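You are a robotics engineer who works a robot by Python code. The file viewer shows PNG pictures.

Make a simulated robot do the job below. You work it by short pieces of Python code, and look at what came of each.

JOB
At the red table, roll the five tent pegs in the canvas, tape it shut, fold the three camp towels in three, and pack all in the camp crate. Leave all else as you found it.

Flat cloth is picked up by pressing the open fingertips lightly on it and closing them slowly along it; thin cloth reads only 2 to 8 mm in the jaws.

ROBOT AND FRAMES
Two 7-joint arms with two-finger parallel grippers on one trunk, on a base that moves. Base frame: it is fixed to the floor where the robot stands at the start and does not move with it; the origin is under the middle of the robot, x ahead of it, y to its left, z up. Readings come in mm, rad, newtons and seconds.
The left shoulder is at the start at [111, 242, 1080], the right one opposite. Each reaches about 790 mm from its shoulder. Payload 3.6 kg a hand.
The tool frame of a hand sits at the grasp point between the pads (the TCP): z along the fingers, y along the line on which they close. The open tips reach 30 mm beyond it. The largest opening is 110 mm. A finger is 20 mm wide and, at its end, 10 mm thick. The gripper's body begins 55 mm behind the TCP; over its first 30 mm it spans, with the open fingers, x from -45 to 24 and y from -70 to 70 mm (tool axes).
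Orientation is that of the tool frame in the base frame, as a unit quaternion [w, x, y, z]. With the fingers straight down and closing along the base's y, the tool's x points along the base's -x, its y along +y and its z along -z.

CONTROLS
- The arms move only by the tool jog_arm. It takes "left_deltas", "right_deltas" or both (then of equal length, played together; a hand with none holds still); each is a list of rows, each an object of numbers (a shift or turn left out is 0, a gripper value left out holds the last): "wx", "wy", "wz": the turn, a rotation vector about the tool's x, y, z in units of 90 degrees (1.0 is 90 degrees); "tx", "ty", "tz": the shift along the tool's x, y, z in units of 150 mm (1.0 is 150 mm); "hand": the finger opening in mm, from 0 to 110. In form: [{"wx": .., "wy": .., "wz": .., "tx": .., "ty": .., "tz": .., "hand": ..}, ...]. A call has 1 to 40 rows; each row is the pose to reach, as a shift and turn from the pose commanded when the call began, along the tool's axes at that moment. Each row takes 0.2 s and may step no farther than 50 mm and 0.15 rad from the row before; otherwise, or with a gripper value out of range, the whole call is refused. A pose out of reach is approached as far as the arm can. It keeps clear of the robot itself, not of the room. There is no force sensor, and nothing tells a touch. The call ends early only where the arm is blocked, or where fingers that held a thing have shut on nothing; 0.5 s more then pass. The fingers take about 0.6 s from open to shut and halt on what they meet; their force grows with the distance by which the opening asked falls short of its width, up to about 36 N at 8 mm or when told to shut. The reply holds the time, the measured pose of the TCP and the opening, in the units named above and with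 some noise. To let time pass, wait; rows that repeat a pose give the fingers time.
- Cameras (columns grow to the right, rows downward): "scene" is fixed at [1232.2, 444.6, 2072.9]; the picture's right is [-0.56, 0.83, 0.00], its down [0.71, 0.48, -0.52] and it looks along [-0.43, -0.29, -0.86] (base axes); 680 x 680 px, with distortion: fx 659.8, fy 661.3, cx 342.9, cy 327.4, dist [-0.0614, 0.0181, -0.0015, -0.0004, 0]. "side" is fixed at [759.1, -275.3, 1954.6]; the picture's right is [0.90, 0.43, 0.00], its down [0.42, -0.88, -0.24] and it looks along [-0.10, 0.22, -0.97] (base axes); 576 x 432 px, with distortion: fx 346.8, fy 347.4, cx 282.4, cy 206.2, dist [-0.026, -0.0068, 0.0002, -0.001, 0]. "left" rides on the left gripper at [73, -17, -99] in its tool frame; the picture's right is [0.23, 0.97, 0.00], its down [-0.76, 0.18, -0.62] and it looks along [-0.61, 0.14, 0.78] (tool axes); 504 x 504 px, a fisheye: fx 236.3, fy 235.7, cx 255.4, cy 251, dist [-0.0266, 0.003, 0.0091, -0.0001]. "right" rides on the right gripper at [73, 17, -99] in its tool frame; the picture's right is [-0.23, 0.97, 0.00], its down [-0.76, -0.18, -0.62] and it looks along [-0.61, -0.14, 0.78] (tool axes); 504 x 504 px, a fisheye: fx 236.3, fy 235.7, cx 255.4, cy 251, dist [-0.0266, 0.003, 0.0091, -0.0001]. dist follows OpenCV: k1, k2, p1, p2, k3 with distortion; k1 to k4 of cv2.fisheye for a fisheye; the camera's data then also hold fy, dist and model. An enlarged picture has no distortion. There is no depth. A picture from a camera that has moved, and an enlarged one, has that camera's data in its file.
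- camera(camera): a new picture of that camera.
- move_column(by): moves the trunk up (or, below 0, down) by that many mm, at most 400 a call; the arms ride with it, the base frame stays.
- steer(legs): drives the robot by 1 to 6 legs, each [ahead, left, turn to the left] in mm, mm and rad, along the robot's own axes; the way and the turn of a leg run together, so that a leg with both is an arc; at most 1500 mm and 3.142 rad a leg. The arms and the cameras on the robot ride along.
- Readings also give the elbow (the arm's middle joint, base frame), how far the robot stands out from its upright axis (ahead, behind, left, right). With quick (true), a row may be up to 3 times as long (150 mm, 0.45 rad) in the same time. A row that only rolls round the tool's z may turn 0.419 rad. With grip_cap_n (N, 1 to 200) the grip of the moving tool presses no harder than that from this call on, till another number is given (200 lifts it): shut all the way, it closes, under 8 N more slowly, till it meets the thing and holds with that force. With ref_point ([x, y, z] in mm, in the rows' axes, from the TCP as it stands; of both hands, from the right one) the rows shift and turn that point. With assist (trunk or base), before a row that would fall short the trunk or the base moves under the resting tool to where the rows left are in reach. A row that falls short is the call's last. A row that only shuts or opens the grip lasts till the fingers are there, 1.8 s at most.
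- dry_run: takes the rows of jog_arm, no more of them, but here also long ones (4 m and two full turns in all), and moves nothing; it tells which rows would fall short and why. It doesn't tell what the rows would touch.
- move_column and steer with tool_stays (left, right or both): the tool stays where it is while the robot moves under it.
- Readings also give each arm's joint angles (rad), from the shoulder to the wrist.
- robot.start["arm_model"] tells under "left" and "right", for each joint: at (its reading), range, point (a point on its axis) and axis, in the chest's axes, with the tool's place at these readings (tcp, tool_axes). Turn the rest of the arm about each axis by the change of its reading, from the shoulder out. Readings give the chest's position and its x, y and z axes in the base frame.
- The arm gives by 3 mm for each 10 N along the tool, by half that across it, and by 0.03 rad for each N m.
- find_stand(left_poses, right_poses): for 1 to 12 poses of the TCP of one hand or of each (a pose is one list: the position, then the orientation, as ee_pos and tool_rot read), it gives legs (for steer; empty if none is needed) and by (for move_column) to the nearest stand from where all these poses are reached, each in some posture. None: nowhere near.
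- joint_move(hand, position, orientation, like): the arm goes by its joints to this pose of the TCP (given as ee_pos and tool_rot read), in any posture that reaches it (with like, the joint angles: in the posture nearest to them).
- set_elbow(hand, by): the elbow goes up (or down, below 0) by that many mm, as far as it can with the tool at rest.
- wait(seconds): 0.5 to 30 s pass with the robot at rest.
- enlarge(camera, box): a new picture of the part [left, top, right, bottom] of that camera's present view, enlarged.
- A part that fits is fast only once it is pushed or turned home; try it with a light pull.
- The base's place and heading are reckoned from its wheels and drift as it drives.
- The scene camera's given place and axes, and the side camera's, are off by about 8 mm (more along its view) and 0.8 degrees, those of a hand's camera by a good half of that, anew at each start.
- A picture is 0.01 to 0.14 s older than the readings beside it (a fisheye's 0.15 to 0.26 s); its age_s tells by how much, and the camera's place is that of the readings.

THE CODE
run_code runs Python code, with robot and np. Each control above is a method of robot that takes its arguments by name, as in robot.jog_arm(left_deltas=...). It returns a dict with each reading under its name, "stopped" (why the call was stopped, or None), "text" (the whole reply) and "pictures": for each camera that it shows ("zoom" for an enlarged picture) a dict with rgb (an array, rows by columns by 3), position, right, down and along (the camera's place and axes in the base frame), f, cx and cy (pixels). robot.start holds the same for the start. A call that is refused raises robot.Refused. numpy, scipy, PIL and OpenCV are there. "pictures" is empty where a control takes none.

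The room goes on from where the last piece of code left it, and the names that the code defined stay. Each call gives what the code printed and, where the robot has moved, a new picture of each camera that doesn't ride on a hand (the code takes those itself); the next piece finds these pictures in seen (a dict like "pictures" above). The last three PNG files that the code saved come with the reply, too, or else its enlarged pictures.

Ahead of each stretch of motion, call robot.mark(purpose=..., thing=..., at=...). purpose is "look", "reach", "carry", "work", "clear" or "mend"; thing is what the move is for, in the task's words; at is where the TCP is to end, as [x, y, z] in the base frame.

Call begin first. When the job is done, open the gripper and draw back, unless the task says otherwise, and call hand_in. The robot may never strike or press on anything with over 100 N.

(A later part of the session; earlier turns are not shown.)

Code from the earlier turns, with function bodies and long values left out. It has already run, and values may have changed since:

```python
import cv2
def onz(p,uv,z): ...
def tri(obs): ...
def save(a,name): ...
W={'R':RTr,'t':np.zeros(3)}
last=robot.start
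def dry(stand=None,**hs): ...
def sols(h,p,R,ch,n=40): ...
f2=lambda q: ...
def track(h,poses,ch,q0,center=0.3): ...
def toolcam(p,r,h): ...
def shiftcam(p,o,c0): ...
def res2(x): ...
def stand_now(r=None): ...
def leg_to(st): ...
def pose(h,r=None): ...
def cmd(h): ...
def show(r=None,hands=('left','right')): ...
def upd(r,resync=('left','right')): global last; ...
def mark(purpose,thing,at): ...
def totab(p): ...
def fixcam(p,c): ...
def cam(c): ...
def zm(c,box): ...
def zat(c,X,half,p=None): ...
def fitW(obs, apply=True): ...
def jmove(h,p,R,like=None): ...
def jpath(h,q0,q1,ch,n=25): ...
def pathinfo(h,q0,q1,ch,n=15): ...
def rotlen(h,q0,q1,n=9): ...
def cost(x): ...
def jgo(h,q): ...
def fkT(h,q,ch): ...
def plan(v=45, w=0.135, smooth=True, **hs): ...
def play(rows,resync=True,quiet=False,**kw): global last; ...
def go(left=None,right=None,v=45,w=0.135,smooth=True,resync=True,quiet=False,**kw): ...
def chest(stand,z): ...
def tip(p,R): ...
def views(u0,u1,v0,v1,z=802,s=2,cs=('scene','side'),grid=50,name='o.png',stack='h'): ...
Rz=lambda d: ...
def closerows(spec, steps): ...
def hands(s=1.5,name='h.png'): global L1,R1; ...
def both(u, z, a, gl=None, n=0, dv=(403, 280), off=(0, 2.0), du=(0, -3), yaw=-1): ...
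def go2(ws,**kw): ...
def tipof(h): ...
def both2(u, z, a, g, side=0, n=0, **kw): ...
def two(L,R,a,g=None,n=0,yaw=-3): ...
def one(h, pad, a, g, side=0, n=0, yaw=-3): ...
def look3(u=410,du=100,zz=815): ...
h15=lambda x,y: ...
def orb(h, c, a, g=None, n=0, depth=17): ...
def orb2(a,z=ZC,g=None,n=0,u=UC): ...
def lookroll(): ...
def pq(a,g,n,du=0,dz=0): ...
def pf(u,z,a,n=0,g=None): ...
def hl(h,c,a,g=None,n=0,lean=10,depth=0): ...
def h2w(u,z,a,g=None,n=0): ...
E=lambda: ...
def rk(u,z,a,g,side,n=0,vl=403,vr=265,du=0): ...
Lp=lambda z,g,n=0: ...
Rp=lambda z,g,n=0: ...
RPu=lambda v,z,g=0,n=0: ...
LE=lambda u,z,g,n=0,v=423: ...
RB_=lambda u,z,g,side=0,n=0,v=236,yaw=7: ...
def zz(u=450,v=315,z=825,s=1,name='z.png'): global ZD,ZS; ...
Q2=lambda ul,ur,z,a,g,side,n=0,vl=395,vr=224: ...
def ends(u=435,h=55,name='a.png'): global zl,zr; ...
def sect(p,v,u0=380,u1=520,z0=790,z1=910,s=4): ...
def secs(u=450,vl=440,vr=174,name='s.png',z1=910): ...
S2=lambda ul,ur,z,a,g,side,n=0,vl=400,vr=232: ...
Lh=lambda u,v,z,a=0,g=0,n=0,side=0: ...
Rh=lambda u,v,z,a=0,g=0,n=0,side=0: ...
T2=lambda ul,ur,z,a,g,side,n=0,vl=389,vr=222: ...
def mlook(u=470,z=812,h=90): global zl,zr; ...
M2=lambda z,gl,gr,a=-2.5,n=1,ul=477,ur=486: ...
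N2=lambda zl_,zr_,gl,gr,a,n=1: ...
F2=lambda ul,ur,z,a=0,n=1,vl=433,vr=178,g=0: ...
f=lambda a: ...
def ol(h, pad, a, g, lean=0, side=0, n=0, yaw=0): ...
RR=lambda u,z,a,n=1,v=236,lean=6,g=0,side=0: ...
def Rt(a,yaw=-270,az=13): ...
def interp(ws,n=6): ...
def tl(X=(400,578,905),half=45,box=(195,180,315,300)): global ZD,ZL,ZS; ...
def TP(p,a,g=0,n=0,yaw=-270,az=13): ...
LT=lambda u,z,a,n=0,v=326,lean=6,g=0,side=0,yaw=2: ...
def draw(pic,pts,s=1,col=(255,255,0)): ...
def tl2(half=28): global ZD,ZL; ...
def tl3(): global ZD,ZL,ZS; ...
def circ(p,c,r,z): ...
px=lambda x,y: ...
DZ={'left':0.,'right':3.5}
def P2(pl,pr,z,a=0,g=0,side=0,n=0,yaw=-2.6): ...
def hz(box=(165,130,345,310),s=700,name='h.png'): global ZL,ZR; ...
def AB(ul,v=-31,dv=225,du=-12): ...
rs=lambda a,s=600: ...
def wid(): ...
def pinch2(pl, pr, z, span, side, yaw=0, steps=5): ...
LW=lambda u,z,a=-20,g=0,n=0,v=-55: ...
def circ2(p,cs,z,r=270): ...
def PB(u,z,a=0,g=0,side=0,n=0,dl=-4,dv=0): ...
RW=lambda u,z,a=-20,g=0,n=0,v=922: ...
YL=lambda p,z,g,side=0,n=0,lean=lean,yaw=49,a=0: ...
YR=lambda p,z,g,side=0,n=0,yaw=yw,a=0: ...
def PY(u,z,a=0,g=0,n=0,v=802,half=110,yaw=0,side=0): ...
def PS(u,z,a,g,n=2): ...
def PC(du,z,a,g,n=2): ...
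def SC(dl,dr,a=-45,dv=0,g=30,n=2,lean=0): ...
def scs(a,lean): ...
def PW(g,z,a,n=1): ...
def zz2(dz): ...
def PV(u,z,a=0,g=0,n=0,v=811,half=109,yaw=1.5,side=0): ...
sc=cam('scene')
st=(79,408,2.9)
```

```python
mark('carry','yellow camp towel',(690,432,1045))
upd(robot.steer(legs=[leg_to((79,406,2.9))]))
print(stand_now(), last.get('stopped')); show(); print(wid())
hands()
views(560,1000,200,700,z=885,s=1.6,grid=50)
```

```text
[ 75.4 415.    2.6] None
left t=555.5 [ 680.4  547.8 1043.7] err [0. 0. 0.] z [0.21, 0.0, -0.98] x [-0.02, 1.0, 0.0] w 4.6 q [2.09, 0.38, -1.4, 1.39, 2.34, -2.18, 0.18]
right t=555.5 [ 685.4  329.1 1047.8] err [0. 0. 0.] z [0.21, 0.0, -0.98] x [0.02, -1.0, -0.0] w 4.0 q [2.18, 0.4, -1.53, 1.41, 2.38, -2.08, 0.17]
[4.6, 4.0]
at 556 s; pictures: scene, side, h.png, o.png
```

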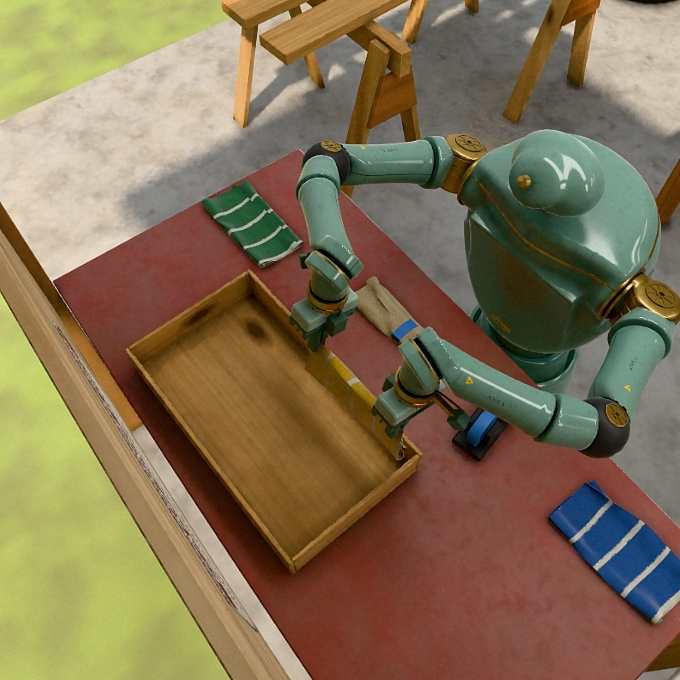

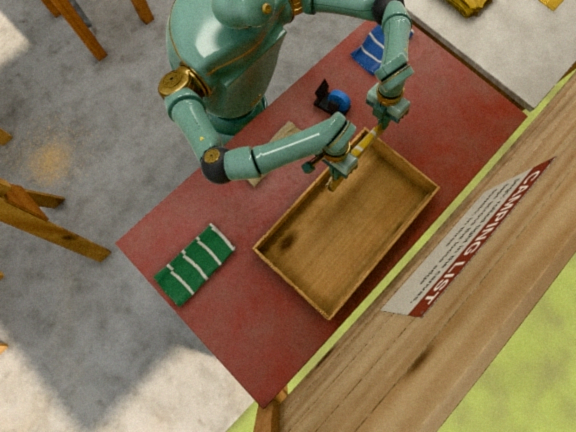

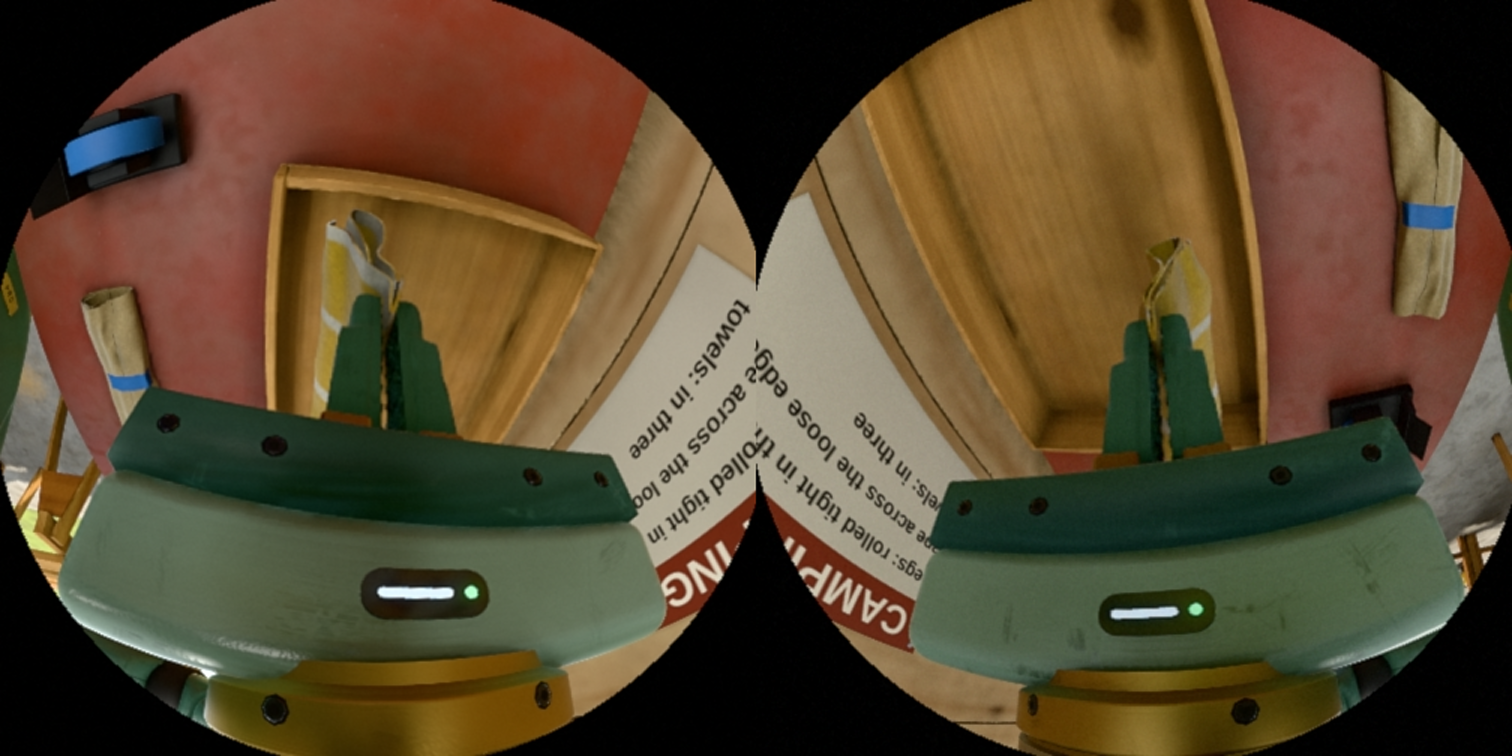

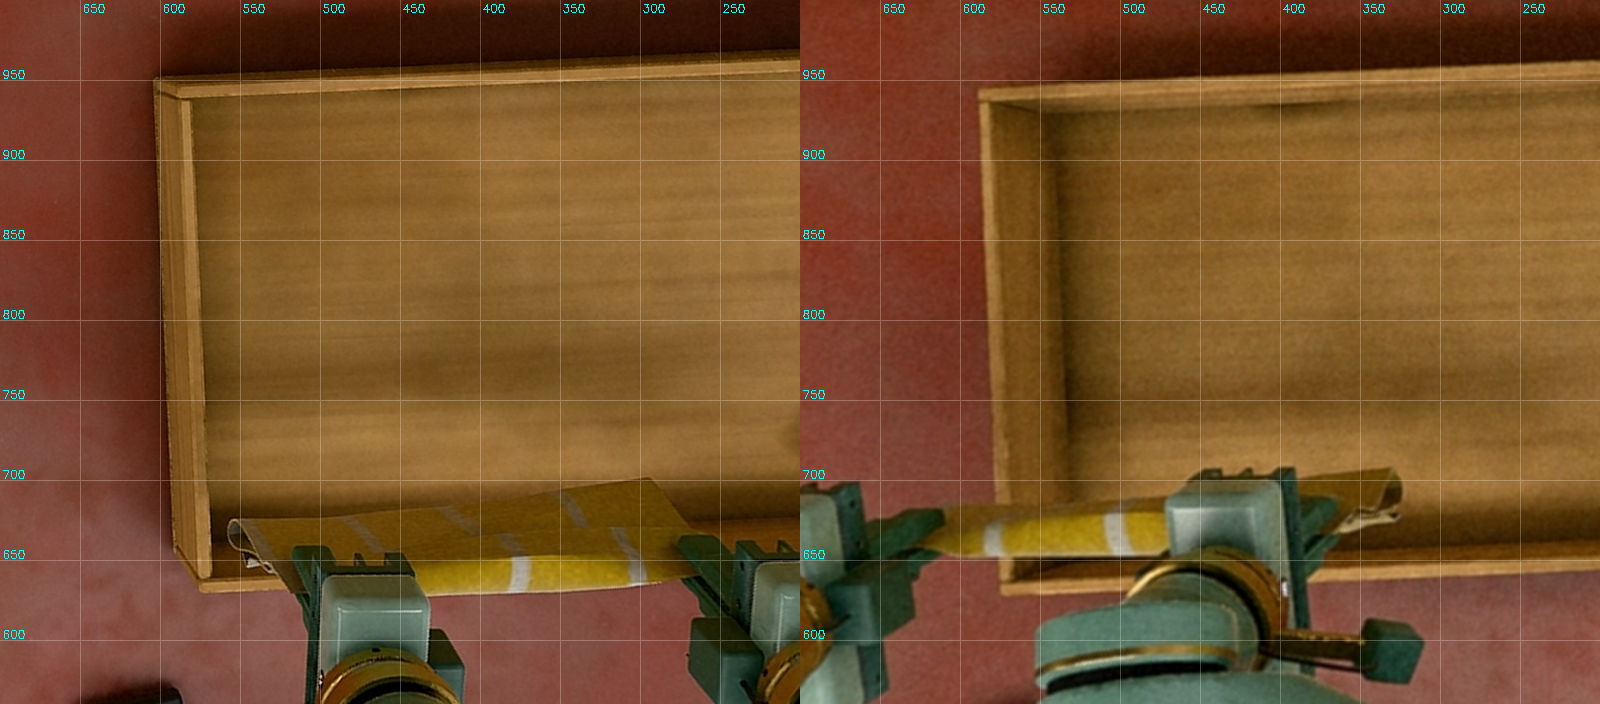

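```python
Z=zm('left',[160,90,420,350]); 
print(Z['rgb'].shape)
save(cv2.resize(f(Z['rgb']),(1040,1040),interpolation=cv2.INTER_CUBIC),'z.png')
Z2=zm('right',[160,100,380,320])
save(cv2.resize(f(Z2['rgb']),(1100,1100),interpolation=cv2.INTER_CUBIC),'z2.png')
```

```text
(504, 504, 3)
at 556 s; pictures: z.png, z2.png
```

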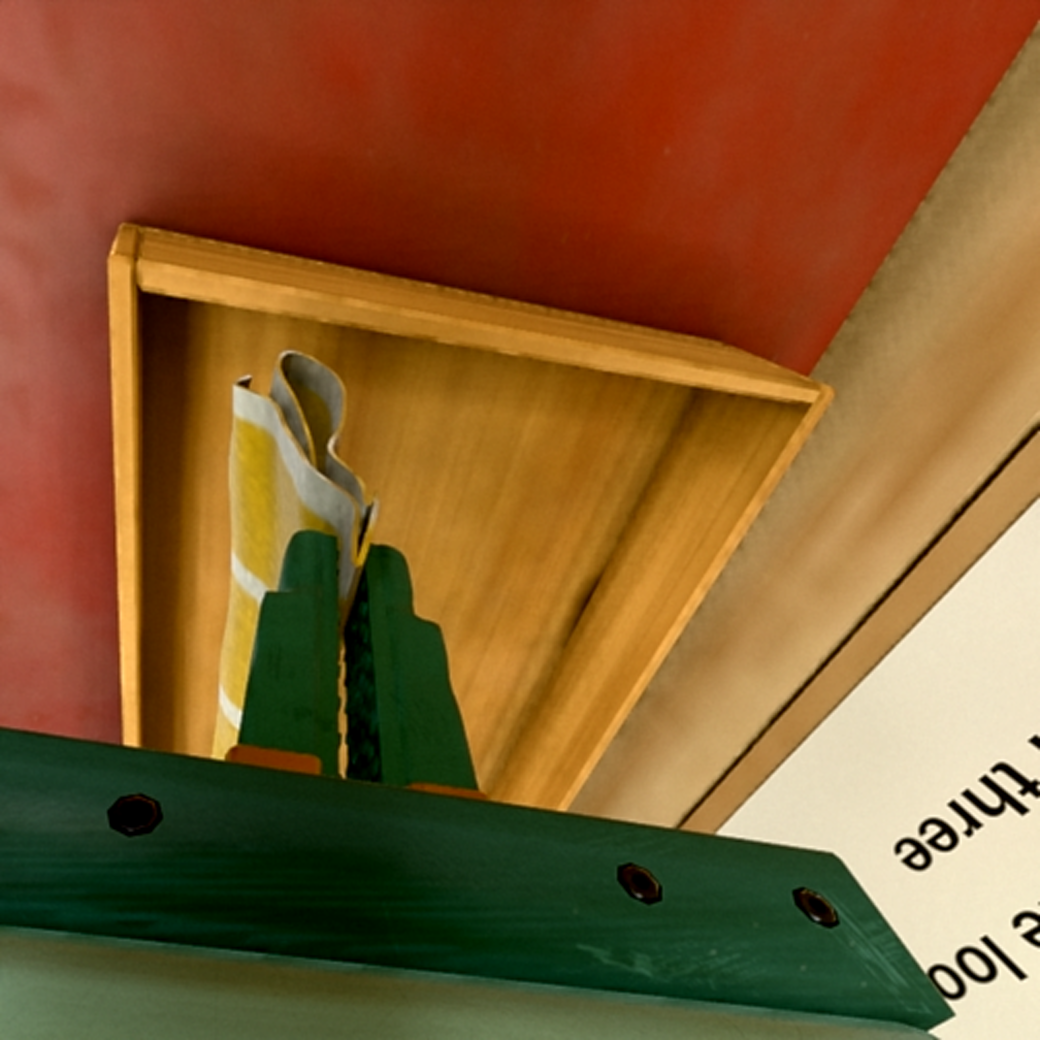

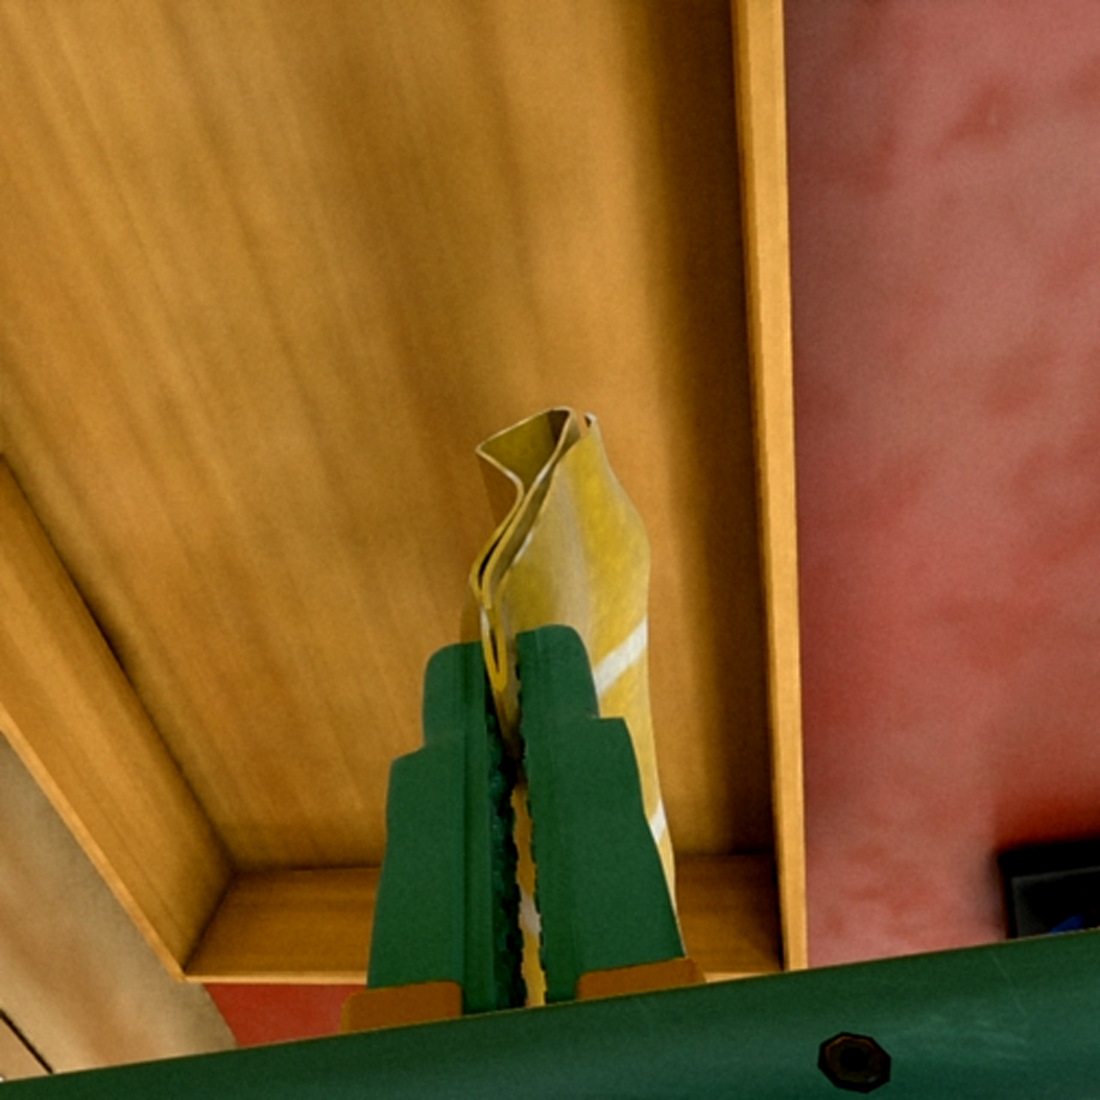

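```python
k=lambda x,y,s:(np.array([x,y])+0.5)*504/s-0.5
for nm,p in dict(nl_in=(138,290),fl_in=(812,403),near_in=(138,740),far_in=(560,806),nl_out=(110,258)).items():
    print('L',nm,onz(Z,k(*p,1040),885).round(1))
for nm,p in dict(near_in_top=(745,0),near_in=(786,965),fl_in=(187,976),far_in=(0,712)).items():
    print('R',nm,onz(Z2,k(*p,1100),885).round(1))
print('R floor corner', onz(Z2,k(236,872,1100),809).round(1))
print('tri fl', tri([(Z,k(812,403,1040)),(Z2,k(187,976,1100))]))
for z in (925,935,945):
    print(z,'L bottom',onz(Z,k(290,352,1040),z).round(0),onz(Z,k(245,378,1040),z).round(0),'R',onz(Z2,k(570,408,1100),z).round(0),onz(Z2,k(478,450,1100),z).round(0))
```

```text
L nl_in [636.9 573.8 885. ]
L fl_in [930.2 591.4 885. ]
L near_in [646.7 363.  885. ]
L far_in [945.3 305.2 885. ]
L nl_out [628.  580.9 885. ]
R near_in_top [648.5 249.8 885. ]
R near_in [636.6 564.  885. ]
R fl_in [936.3 586.7 885. ]
R far_in [948.2 413.9 885. ]
R floor corner [939.8 585.1 809. ]
tri fl (array([938.5, 590.7, 880.4]), [2.0, 2.0])
925 L bottom [683. 574. 925.] [670. 564. 925.] R [690. 315. 925.] [713. 321. 925.]
935 L bottom [681. 576. 935.] [669. 566. 935.] R [688. 312. 935.] [711. 318. 935.]
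945 L bottom [679. 578. 945.] [668. 569. 945.] R [687. 309. 945.] [708. 315. 945.]
at 556 s; pictures: none, as the robot has not moved
```

```python
def PC(u,z,a=0,g=0,n=0,side=0,v0=427,half=109): return PY(u,z,a,g,n,v0+(u-690)*0.042,half,2.4,side)
ws=[PC(688,975,10),PC(680,925,7,n=1.5),PC(680,898,5,n=1.2),PC(700,876,4,n=1.5),PC(728,851,2,n=1.7),PC(748,828,0,n=1.5),PC(753,817,0,n=1.5)]
r=dry(left=[w[0] for w in ws],right=[w[1] for w in ws]); print(r['text'][:300])
assert r['text'].startswith('every')
mark('carry','yellow camp towel',(753,430,847))
go2(ws,resync=False)
print(wid(),E())
hz(); views(600,980,250,650,z=812,s=2,grid=50)
```

```text
every row is in reach
left t=559.5 [748.6 538.7 848.3] err [0.2 0.2 1.3] z [0.0, -0.0, -1.0] x [-0.05, 1.0, -0.0] w 4.6 q [1.73, 0.11, -1.38, 0.77, 2.01, -1.96, -0.28]
right t=559.5 [757.8 321.8 850.7] err [0.2 1.1 0.2] z [0.0, 0.0, -1.0] x [0.04, -1.0, 0.0] w 4.0 q [1.78, 0.2, -1.5, 0.85, 2.09, -1.91, -0.3]
[4.6, 4.0] [1.3, 0.2]
at 560 s; pictures: scene, side, h.png, o.png
```

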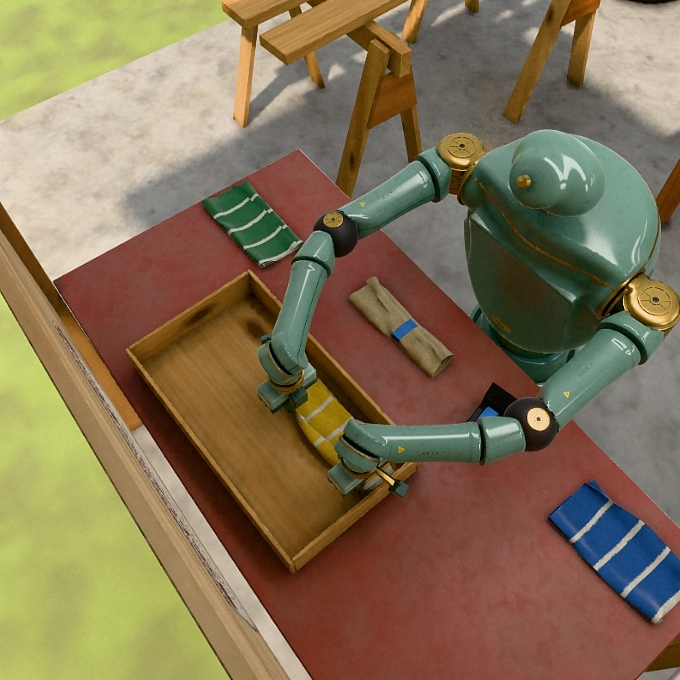

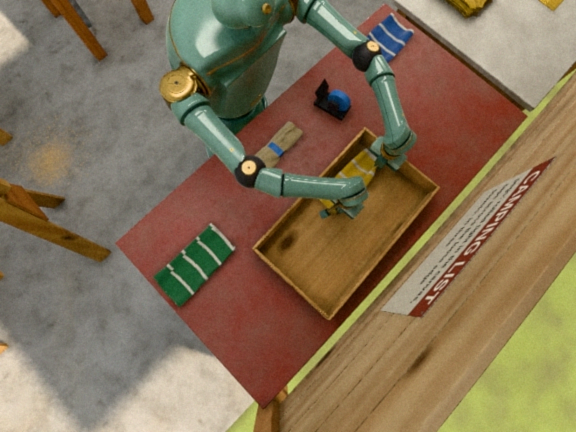

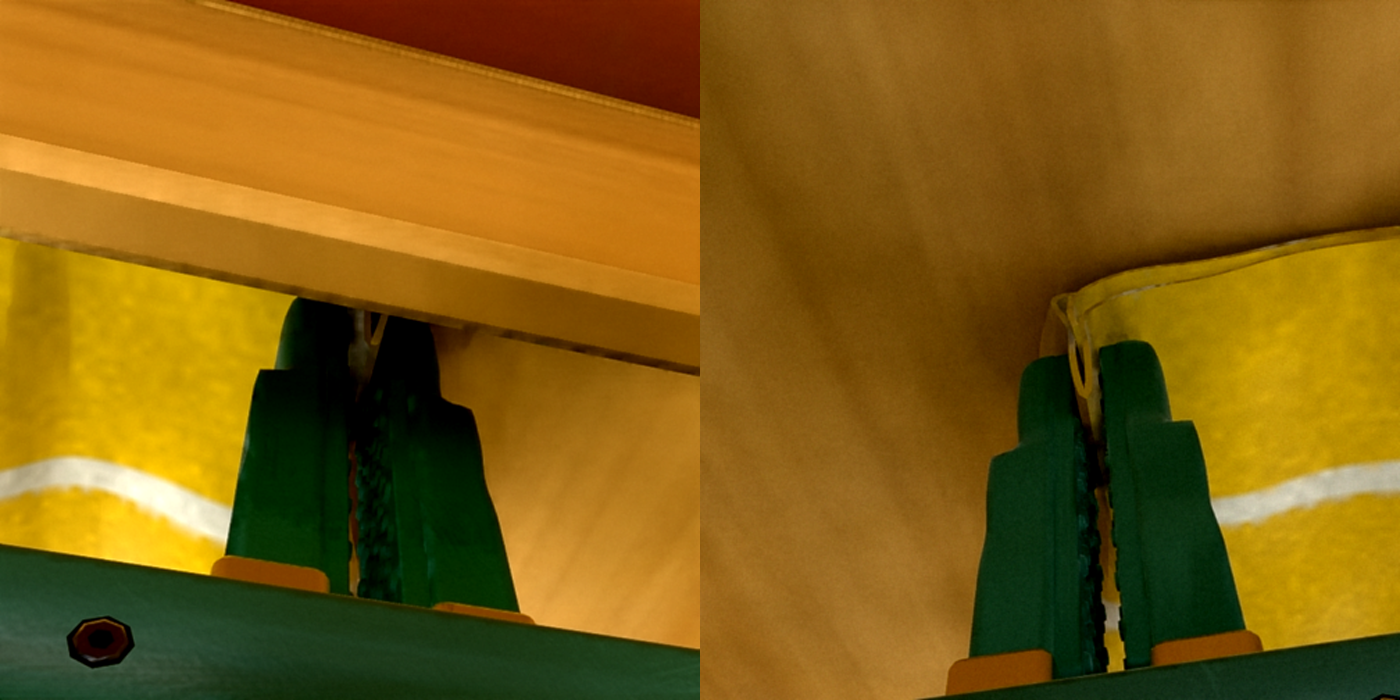

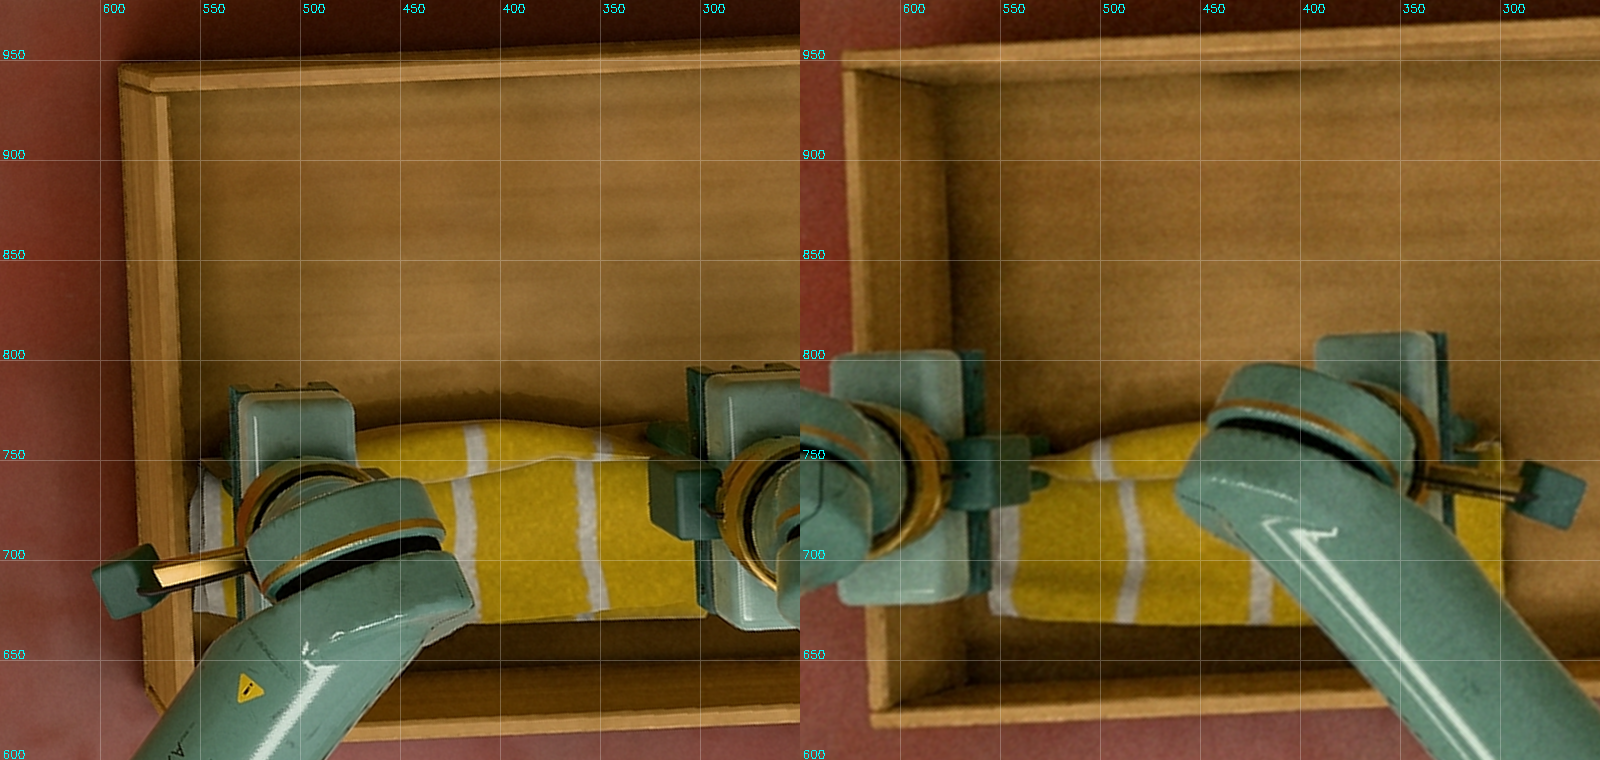

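```python
ws=[PC(750,817,3,25,1,-1),PC(749,818,7,60,1.5,-1)]
r=dry(left=[w[0] for w in ws],right=[w[1] for w in ws]); print(r['text'][:300])
assert r['text'].startswith('every')
mark('clear','yellow camp towel',(776,430,850))
go2(ws,resync=False)
print(wid(),E())
hz((130,100,380,350)); views(600,980,250,650,z=812,s=2,grid=50)
```

```text
every row is in reach
left t=560.9 [770.2 538.8 852.6] err [-0.3 -0.7  1.2] z [0.12, 0.0, -0.99] x [-0.04, 1.0, -0.0] w 59.4 q [1.73, 0.11, -1.38, 0.79, 1.87, -1.84, -0.33]
right t=560.9 [779.9 322.5 854.7] err [ 0.2  0.9 -0.2] z [0.12, 0.01, -0.99] x [0.04, -1.0, -0.0] w 59.7 q [1.77, 0.21, -1.48, 0.87, 1.95, -1.78, -0.35]
[59.4, 59.7] [1.2, -0.2]
at 561 s; pictures: scene, side, h.png, o.png
```

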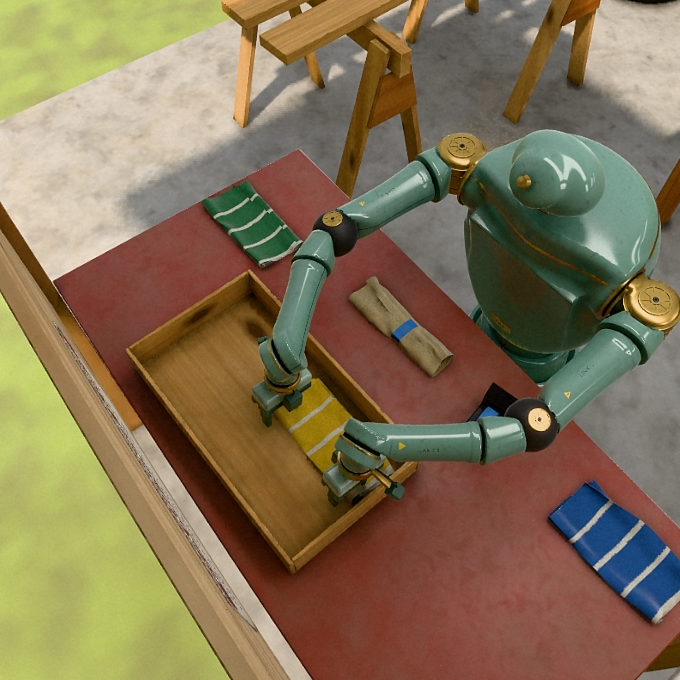

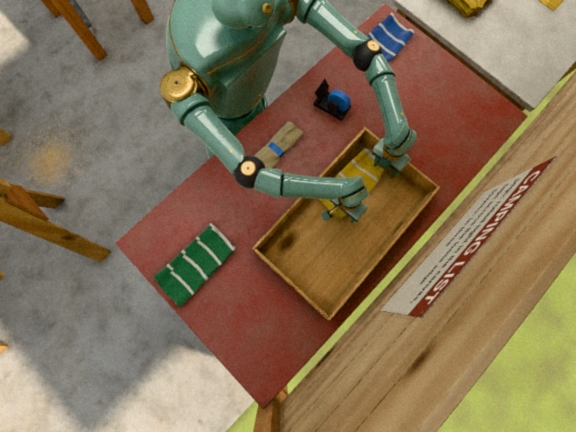

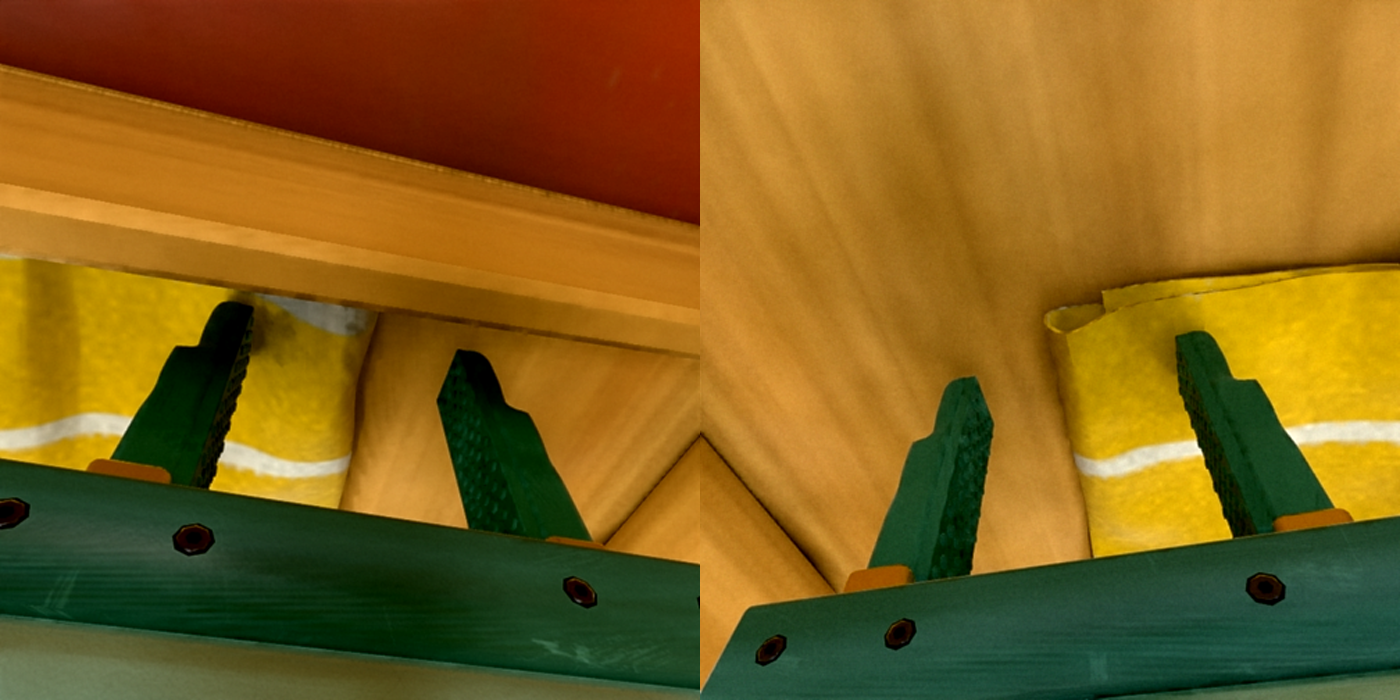

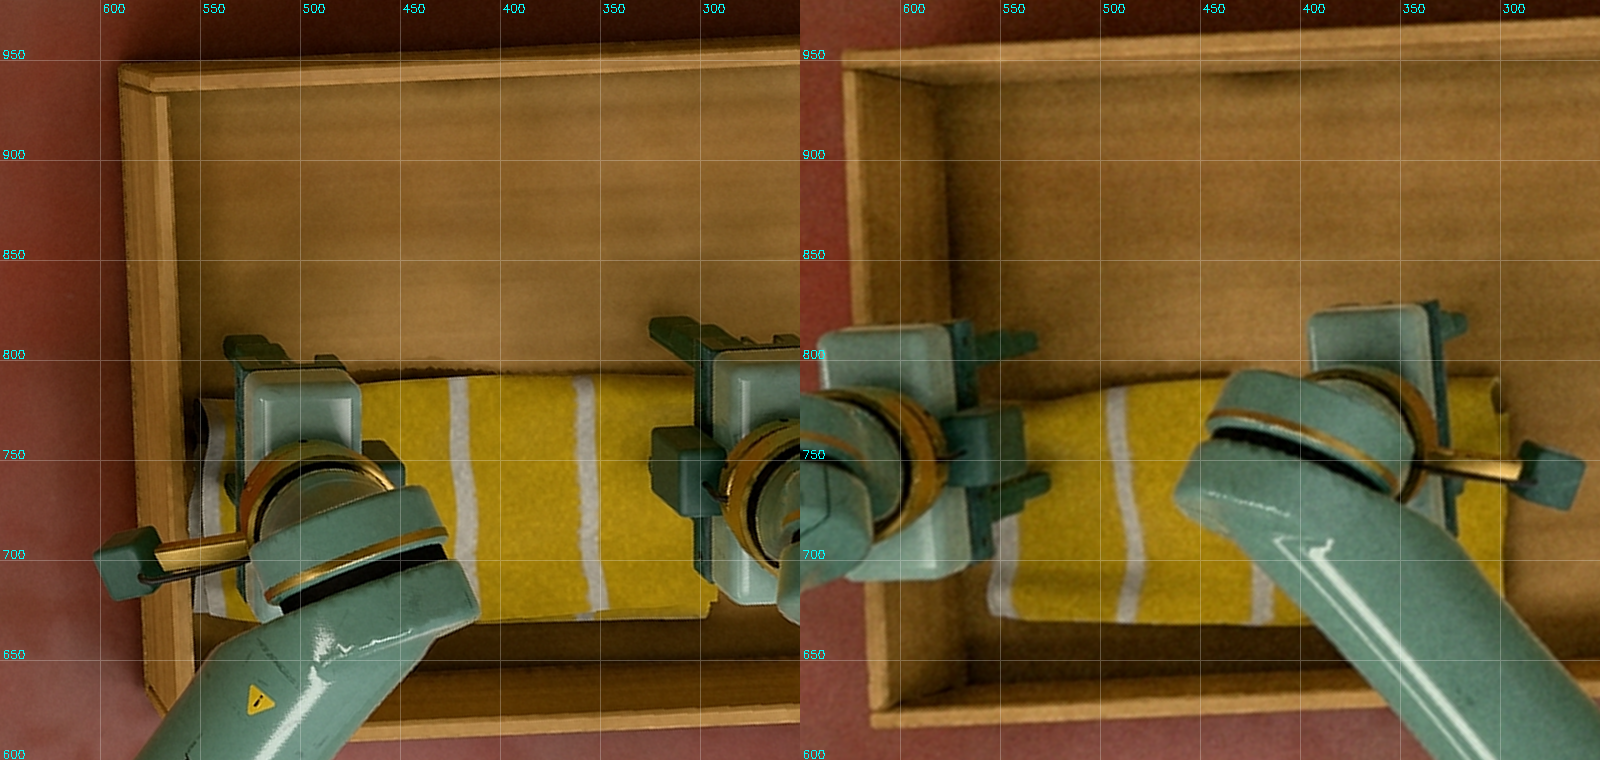

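```python
def ok(ws,stand=None): return dry(stand=stand,left=[w[0] for w in ws],right=[w[1] for w in ws])['text'].startswith('every')
st=(79,405,2.4)
for z in (897,817):
    for a in (10,20,30,40):
        lo,hi=760,1000
        while hi-lo>8:
            m=(lo+hi)/2
            if ok([PC(m,z,a)],st): lo=m
            else: hi=m
        print(z,a,lo)
```

```text
897 10 820.0
897 20 857.5
897 30 895.0
897 40 925.0
817 10 820.0
817 20 857.5
817 30 887.5
817 40 917.5
at 561 s; pictures: scene, side
```

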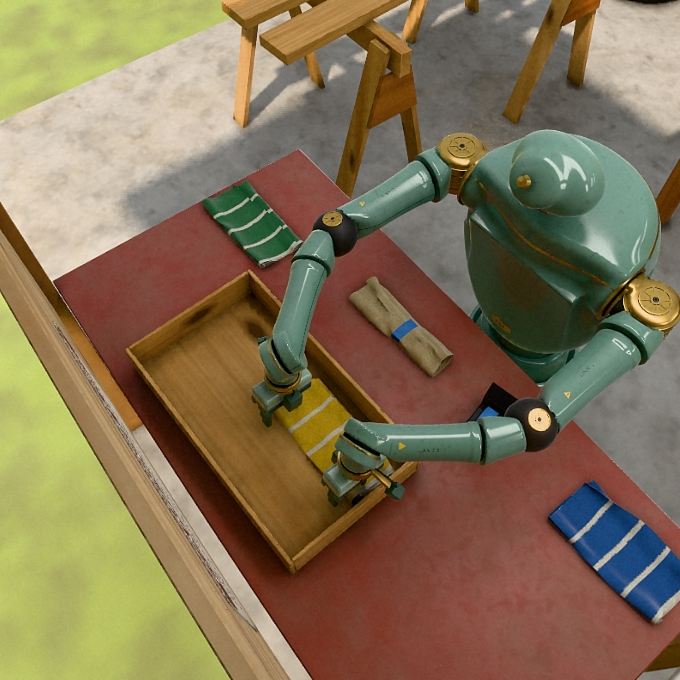

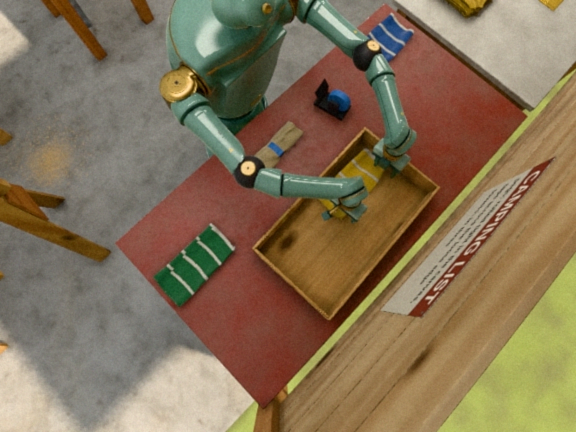

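```python
ws=[PC(745,850,6,58,1.2,-1),PC(700,915,3,56,1.5,0,half=105),PC(640,950,0,56,1,0,half=101)]
assert ok(ws)
mark('clear','yellow camp towel',(640,425,980))
go2(ws,resync=False)
views(620,960,270,610,z=814,s=2.4,grid=50,name='y.png')
views(330,530,780,1090,z=804,s=3,grid=20,name='b.png')
hands()
```

```text
left t=562.6 [636.1 525.9 981. ] err [0.3 0.1 1. ] z [0.01, 0.0, -1.0] x [-0.05, 1.0, 0.0] w 55.4 q [2.01, 0.37, -1.47, 1.48, 2.47, -2.18, 0.32]
right t=562.6 [644.7 324.2 983.2] err [ 0.5  0.2 -0.3] z [0.0, -0.0, -1.0] x [0.04, -1.0, 0.0] w 55.8 q [2.1, 0.46, -1.58, 1.52, 2.49, -2.07, 0.21]
at 563 s; pictures: scene, side, y.png, b.png, h.png
```

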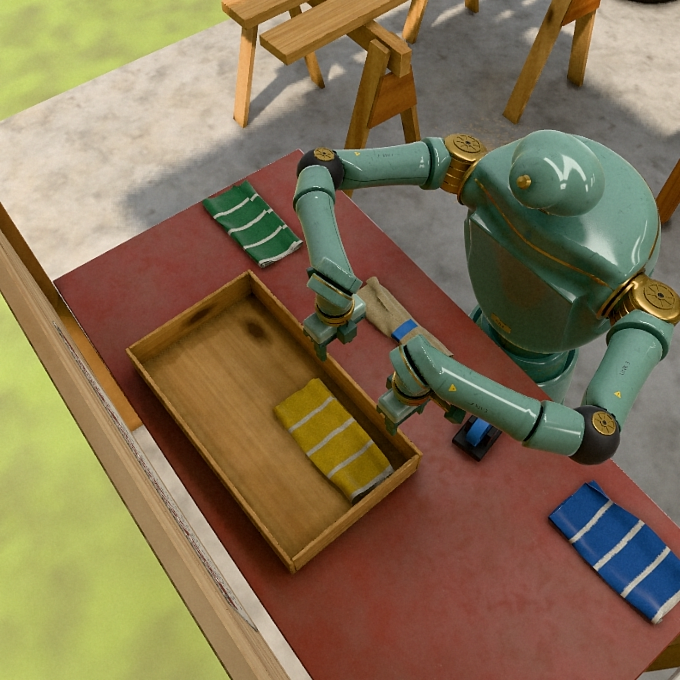

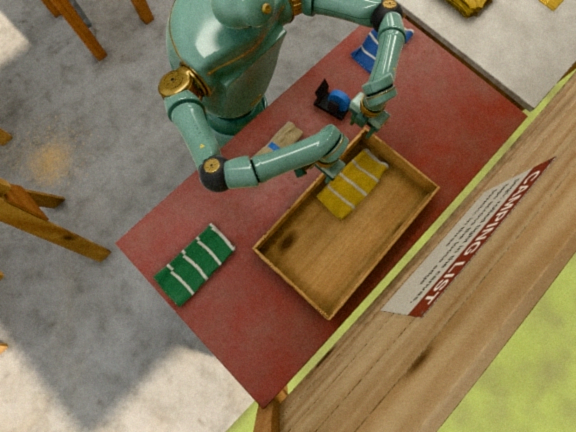

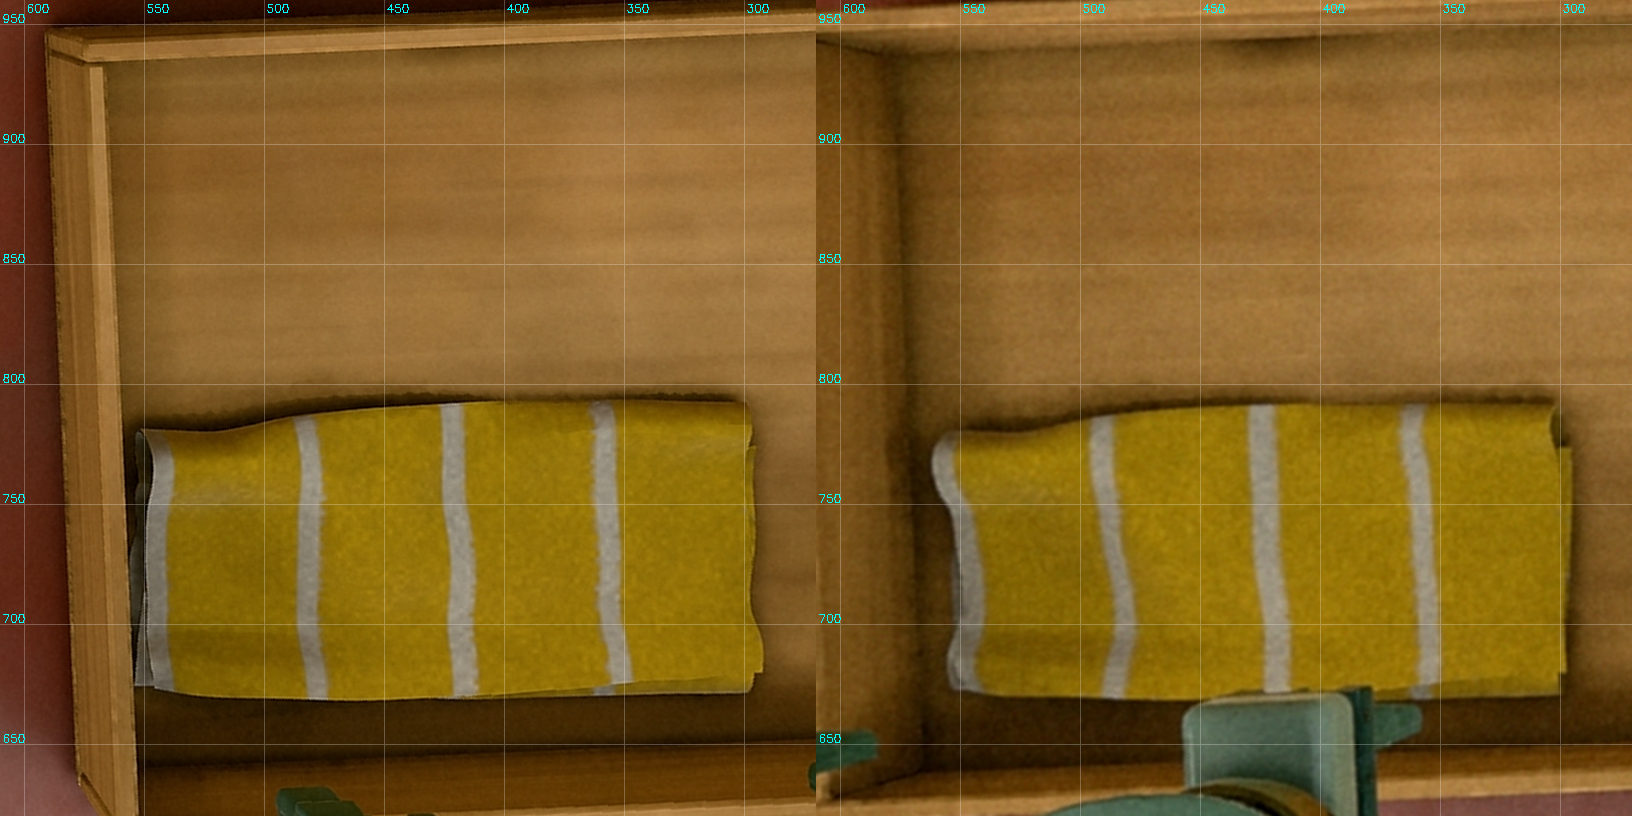

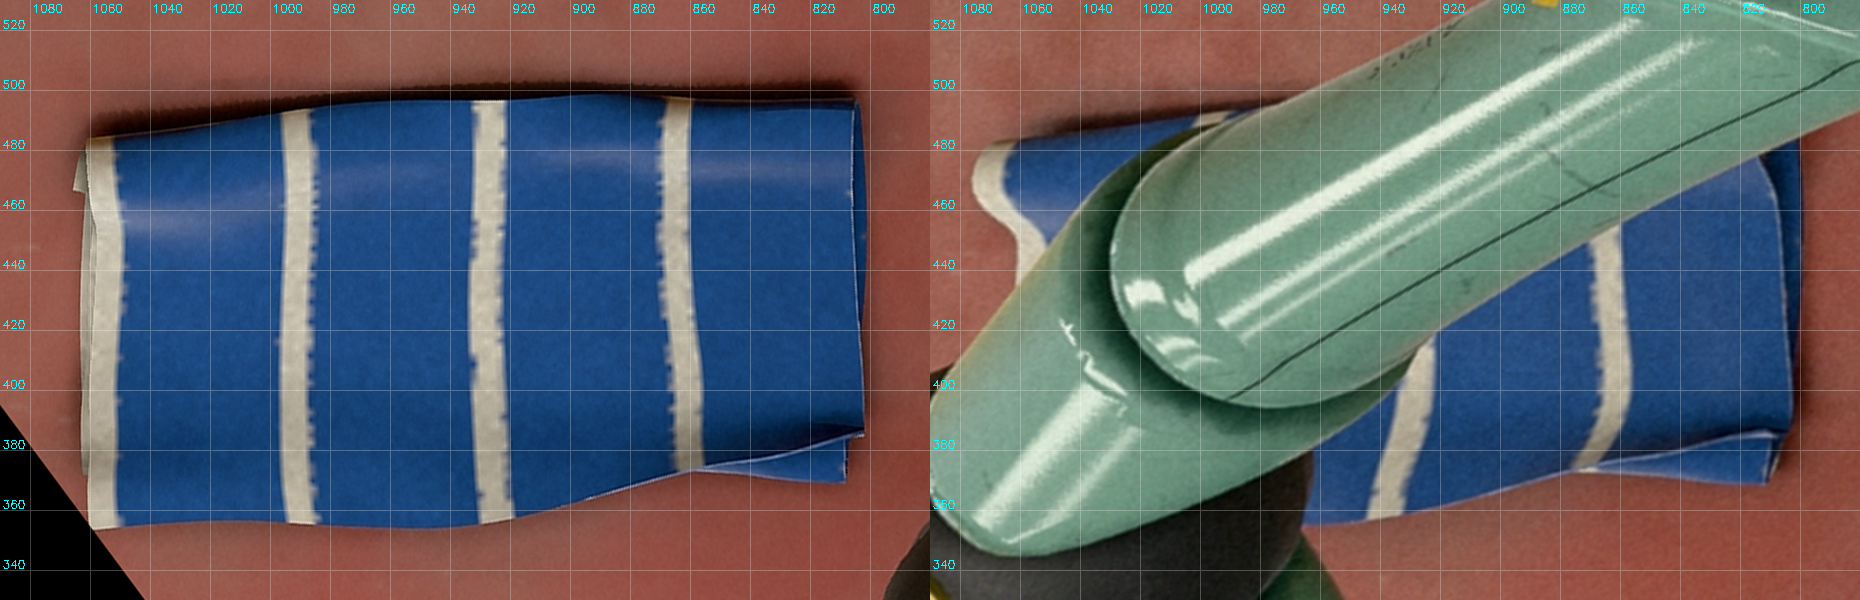

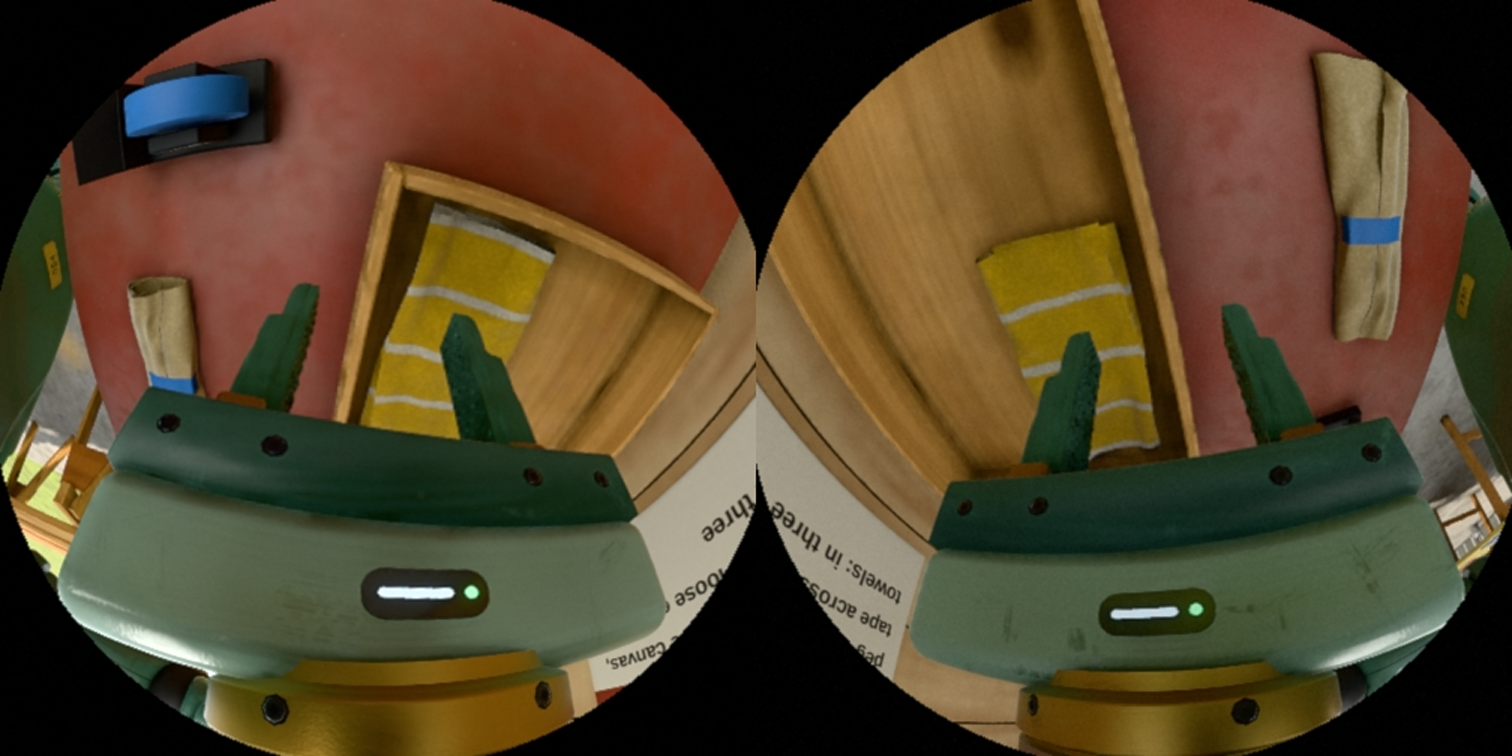

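```python
st=(58,892,2.6)
for z,a,g in [(850,-4,56),(798,-4.5,56),(801,-6,0),(980,5,0)]:
    print(z,a,g,ok([P2((490,1033),(501,833),z,a,g,1,0,2.6)],st))
mark('reach','blue camp towel',(465,933,880))
upd(robot.steer(legs=[leg_to(st)]))
print(stand_now(), last.get('stopped')); show()
hands()
```

```text
850 -4 56 True
798 -4.5 56 True
801 -6 0 True
980 5 0 True
[ 61.8 896.7   2.1] None
left t=565.5 [ 622.1 1003.8  980.5] err [0. 0. 0.] z [0.0, 0.0, -1.0] x [-0.04, 1.0, 0.0] w 55.4 q [2.01, 0.37, -1.47, 1.48, 2.47, -2.18, 0.32]
right t=565.5 [629.4 802.6 983.5] err [0. 0. 0.] z [-0.0, -0.0, -1.0] x [0.04, -1.0, 0.0] w 55.8 q [2.1, 0.46, -1.58, 1.52, 2.49, -2.07, 0.21]
at 565 s; pictures: scene, side, h.png
```

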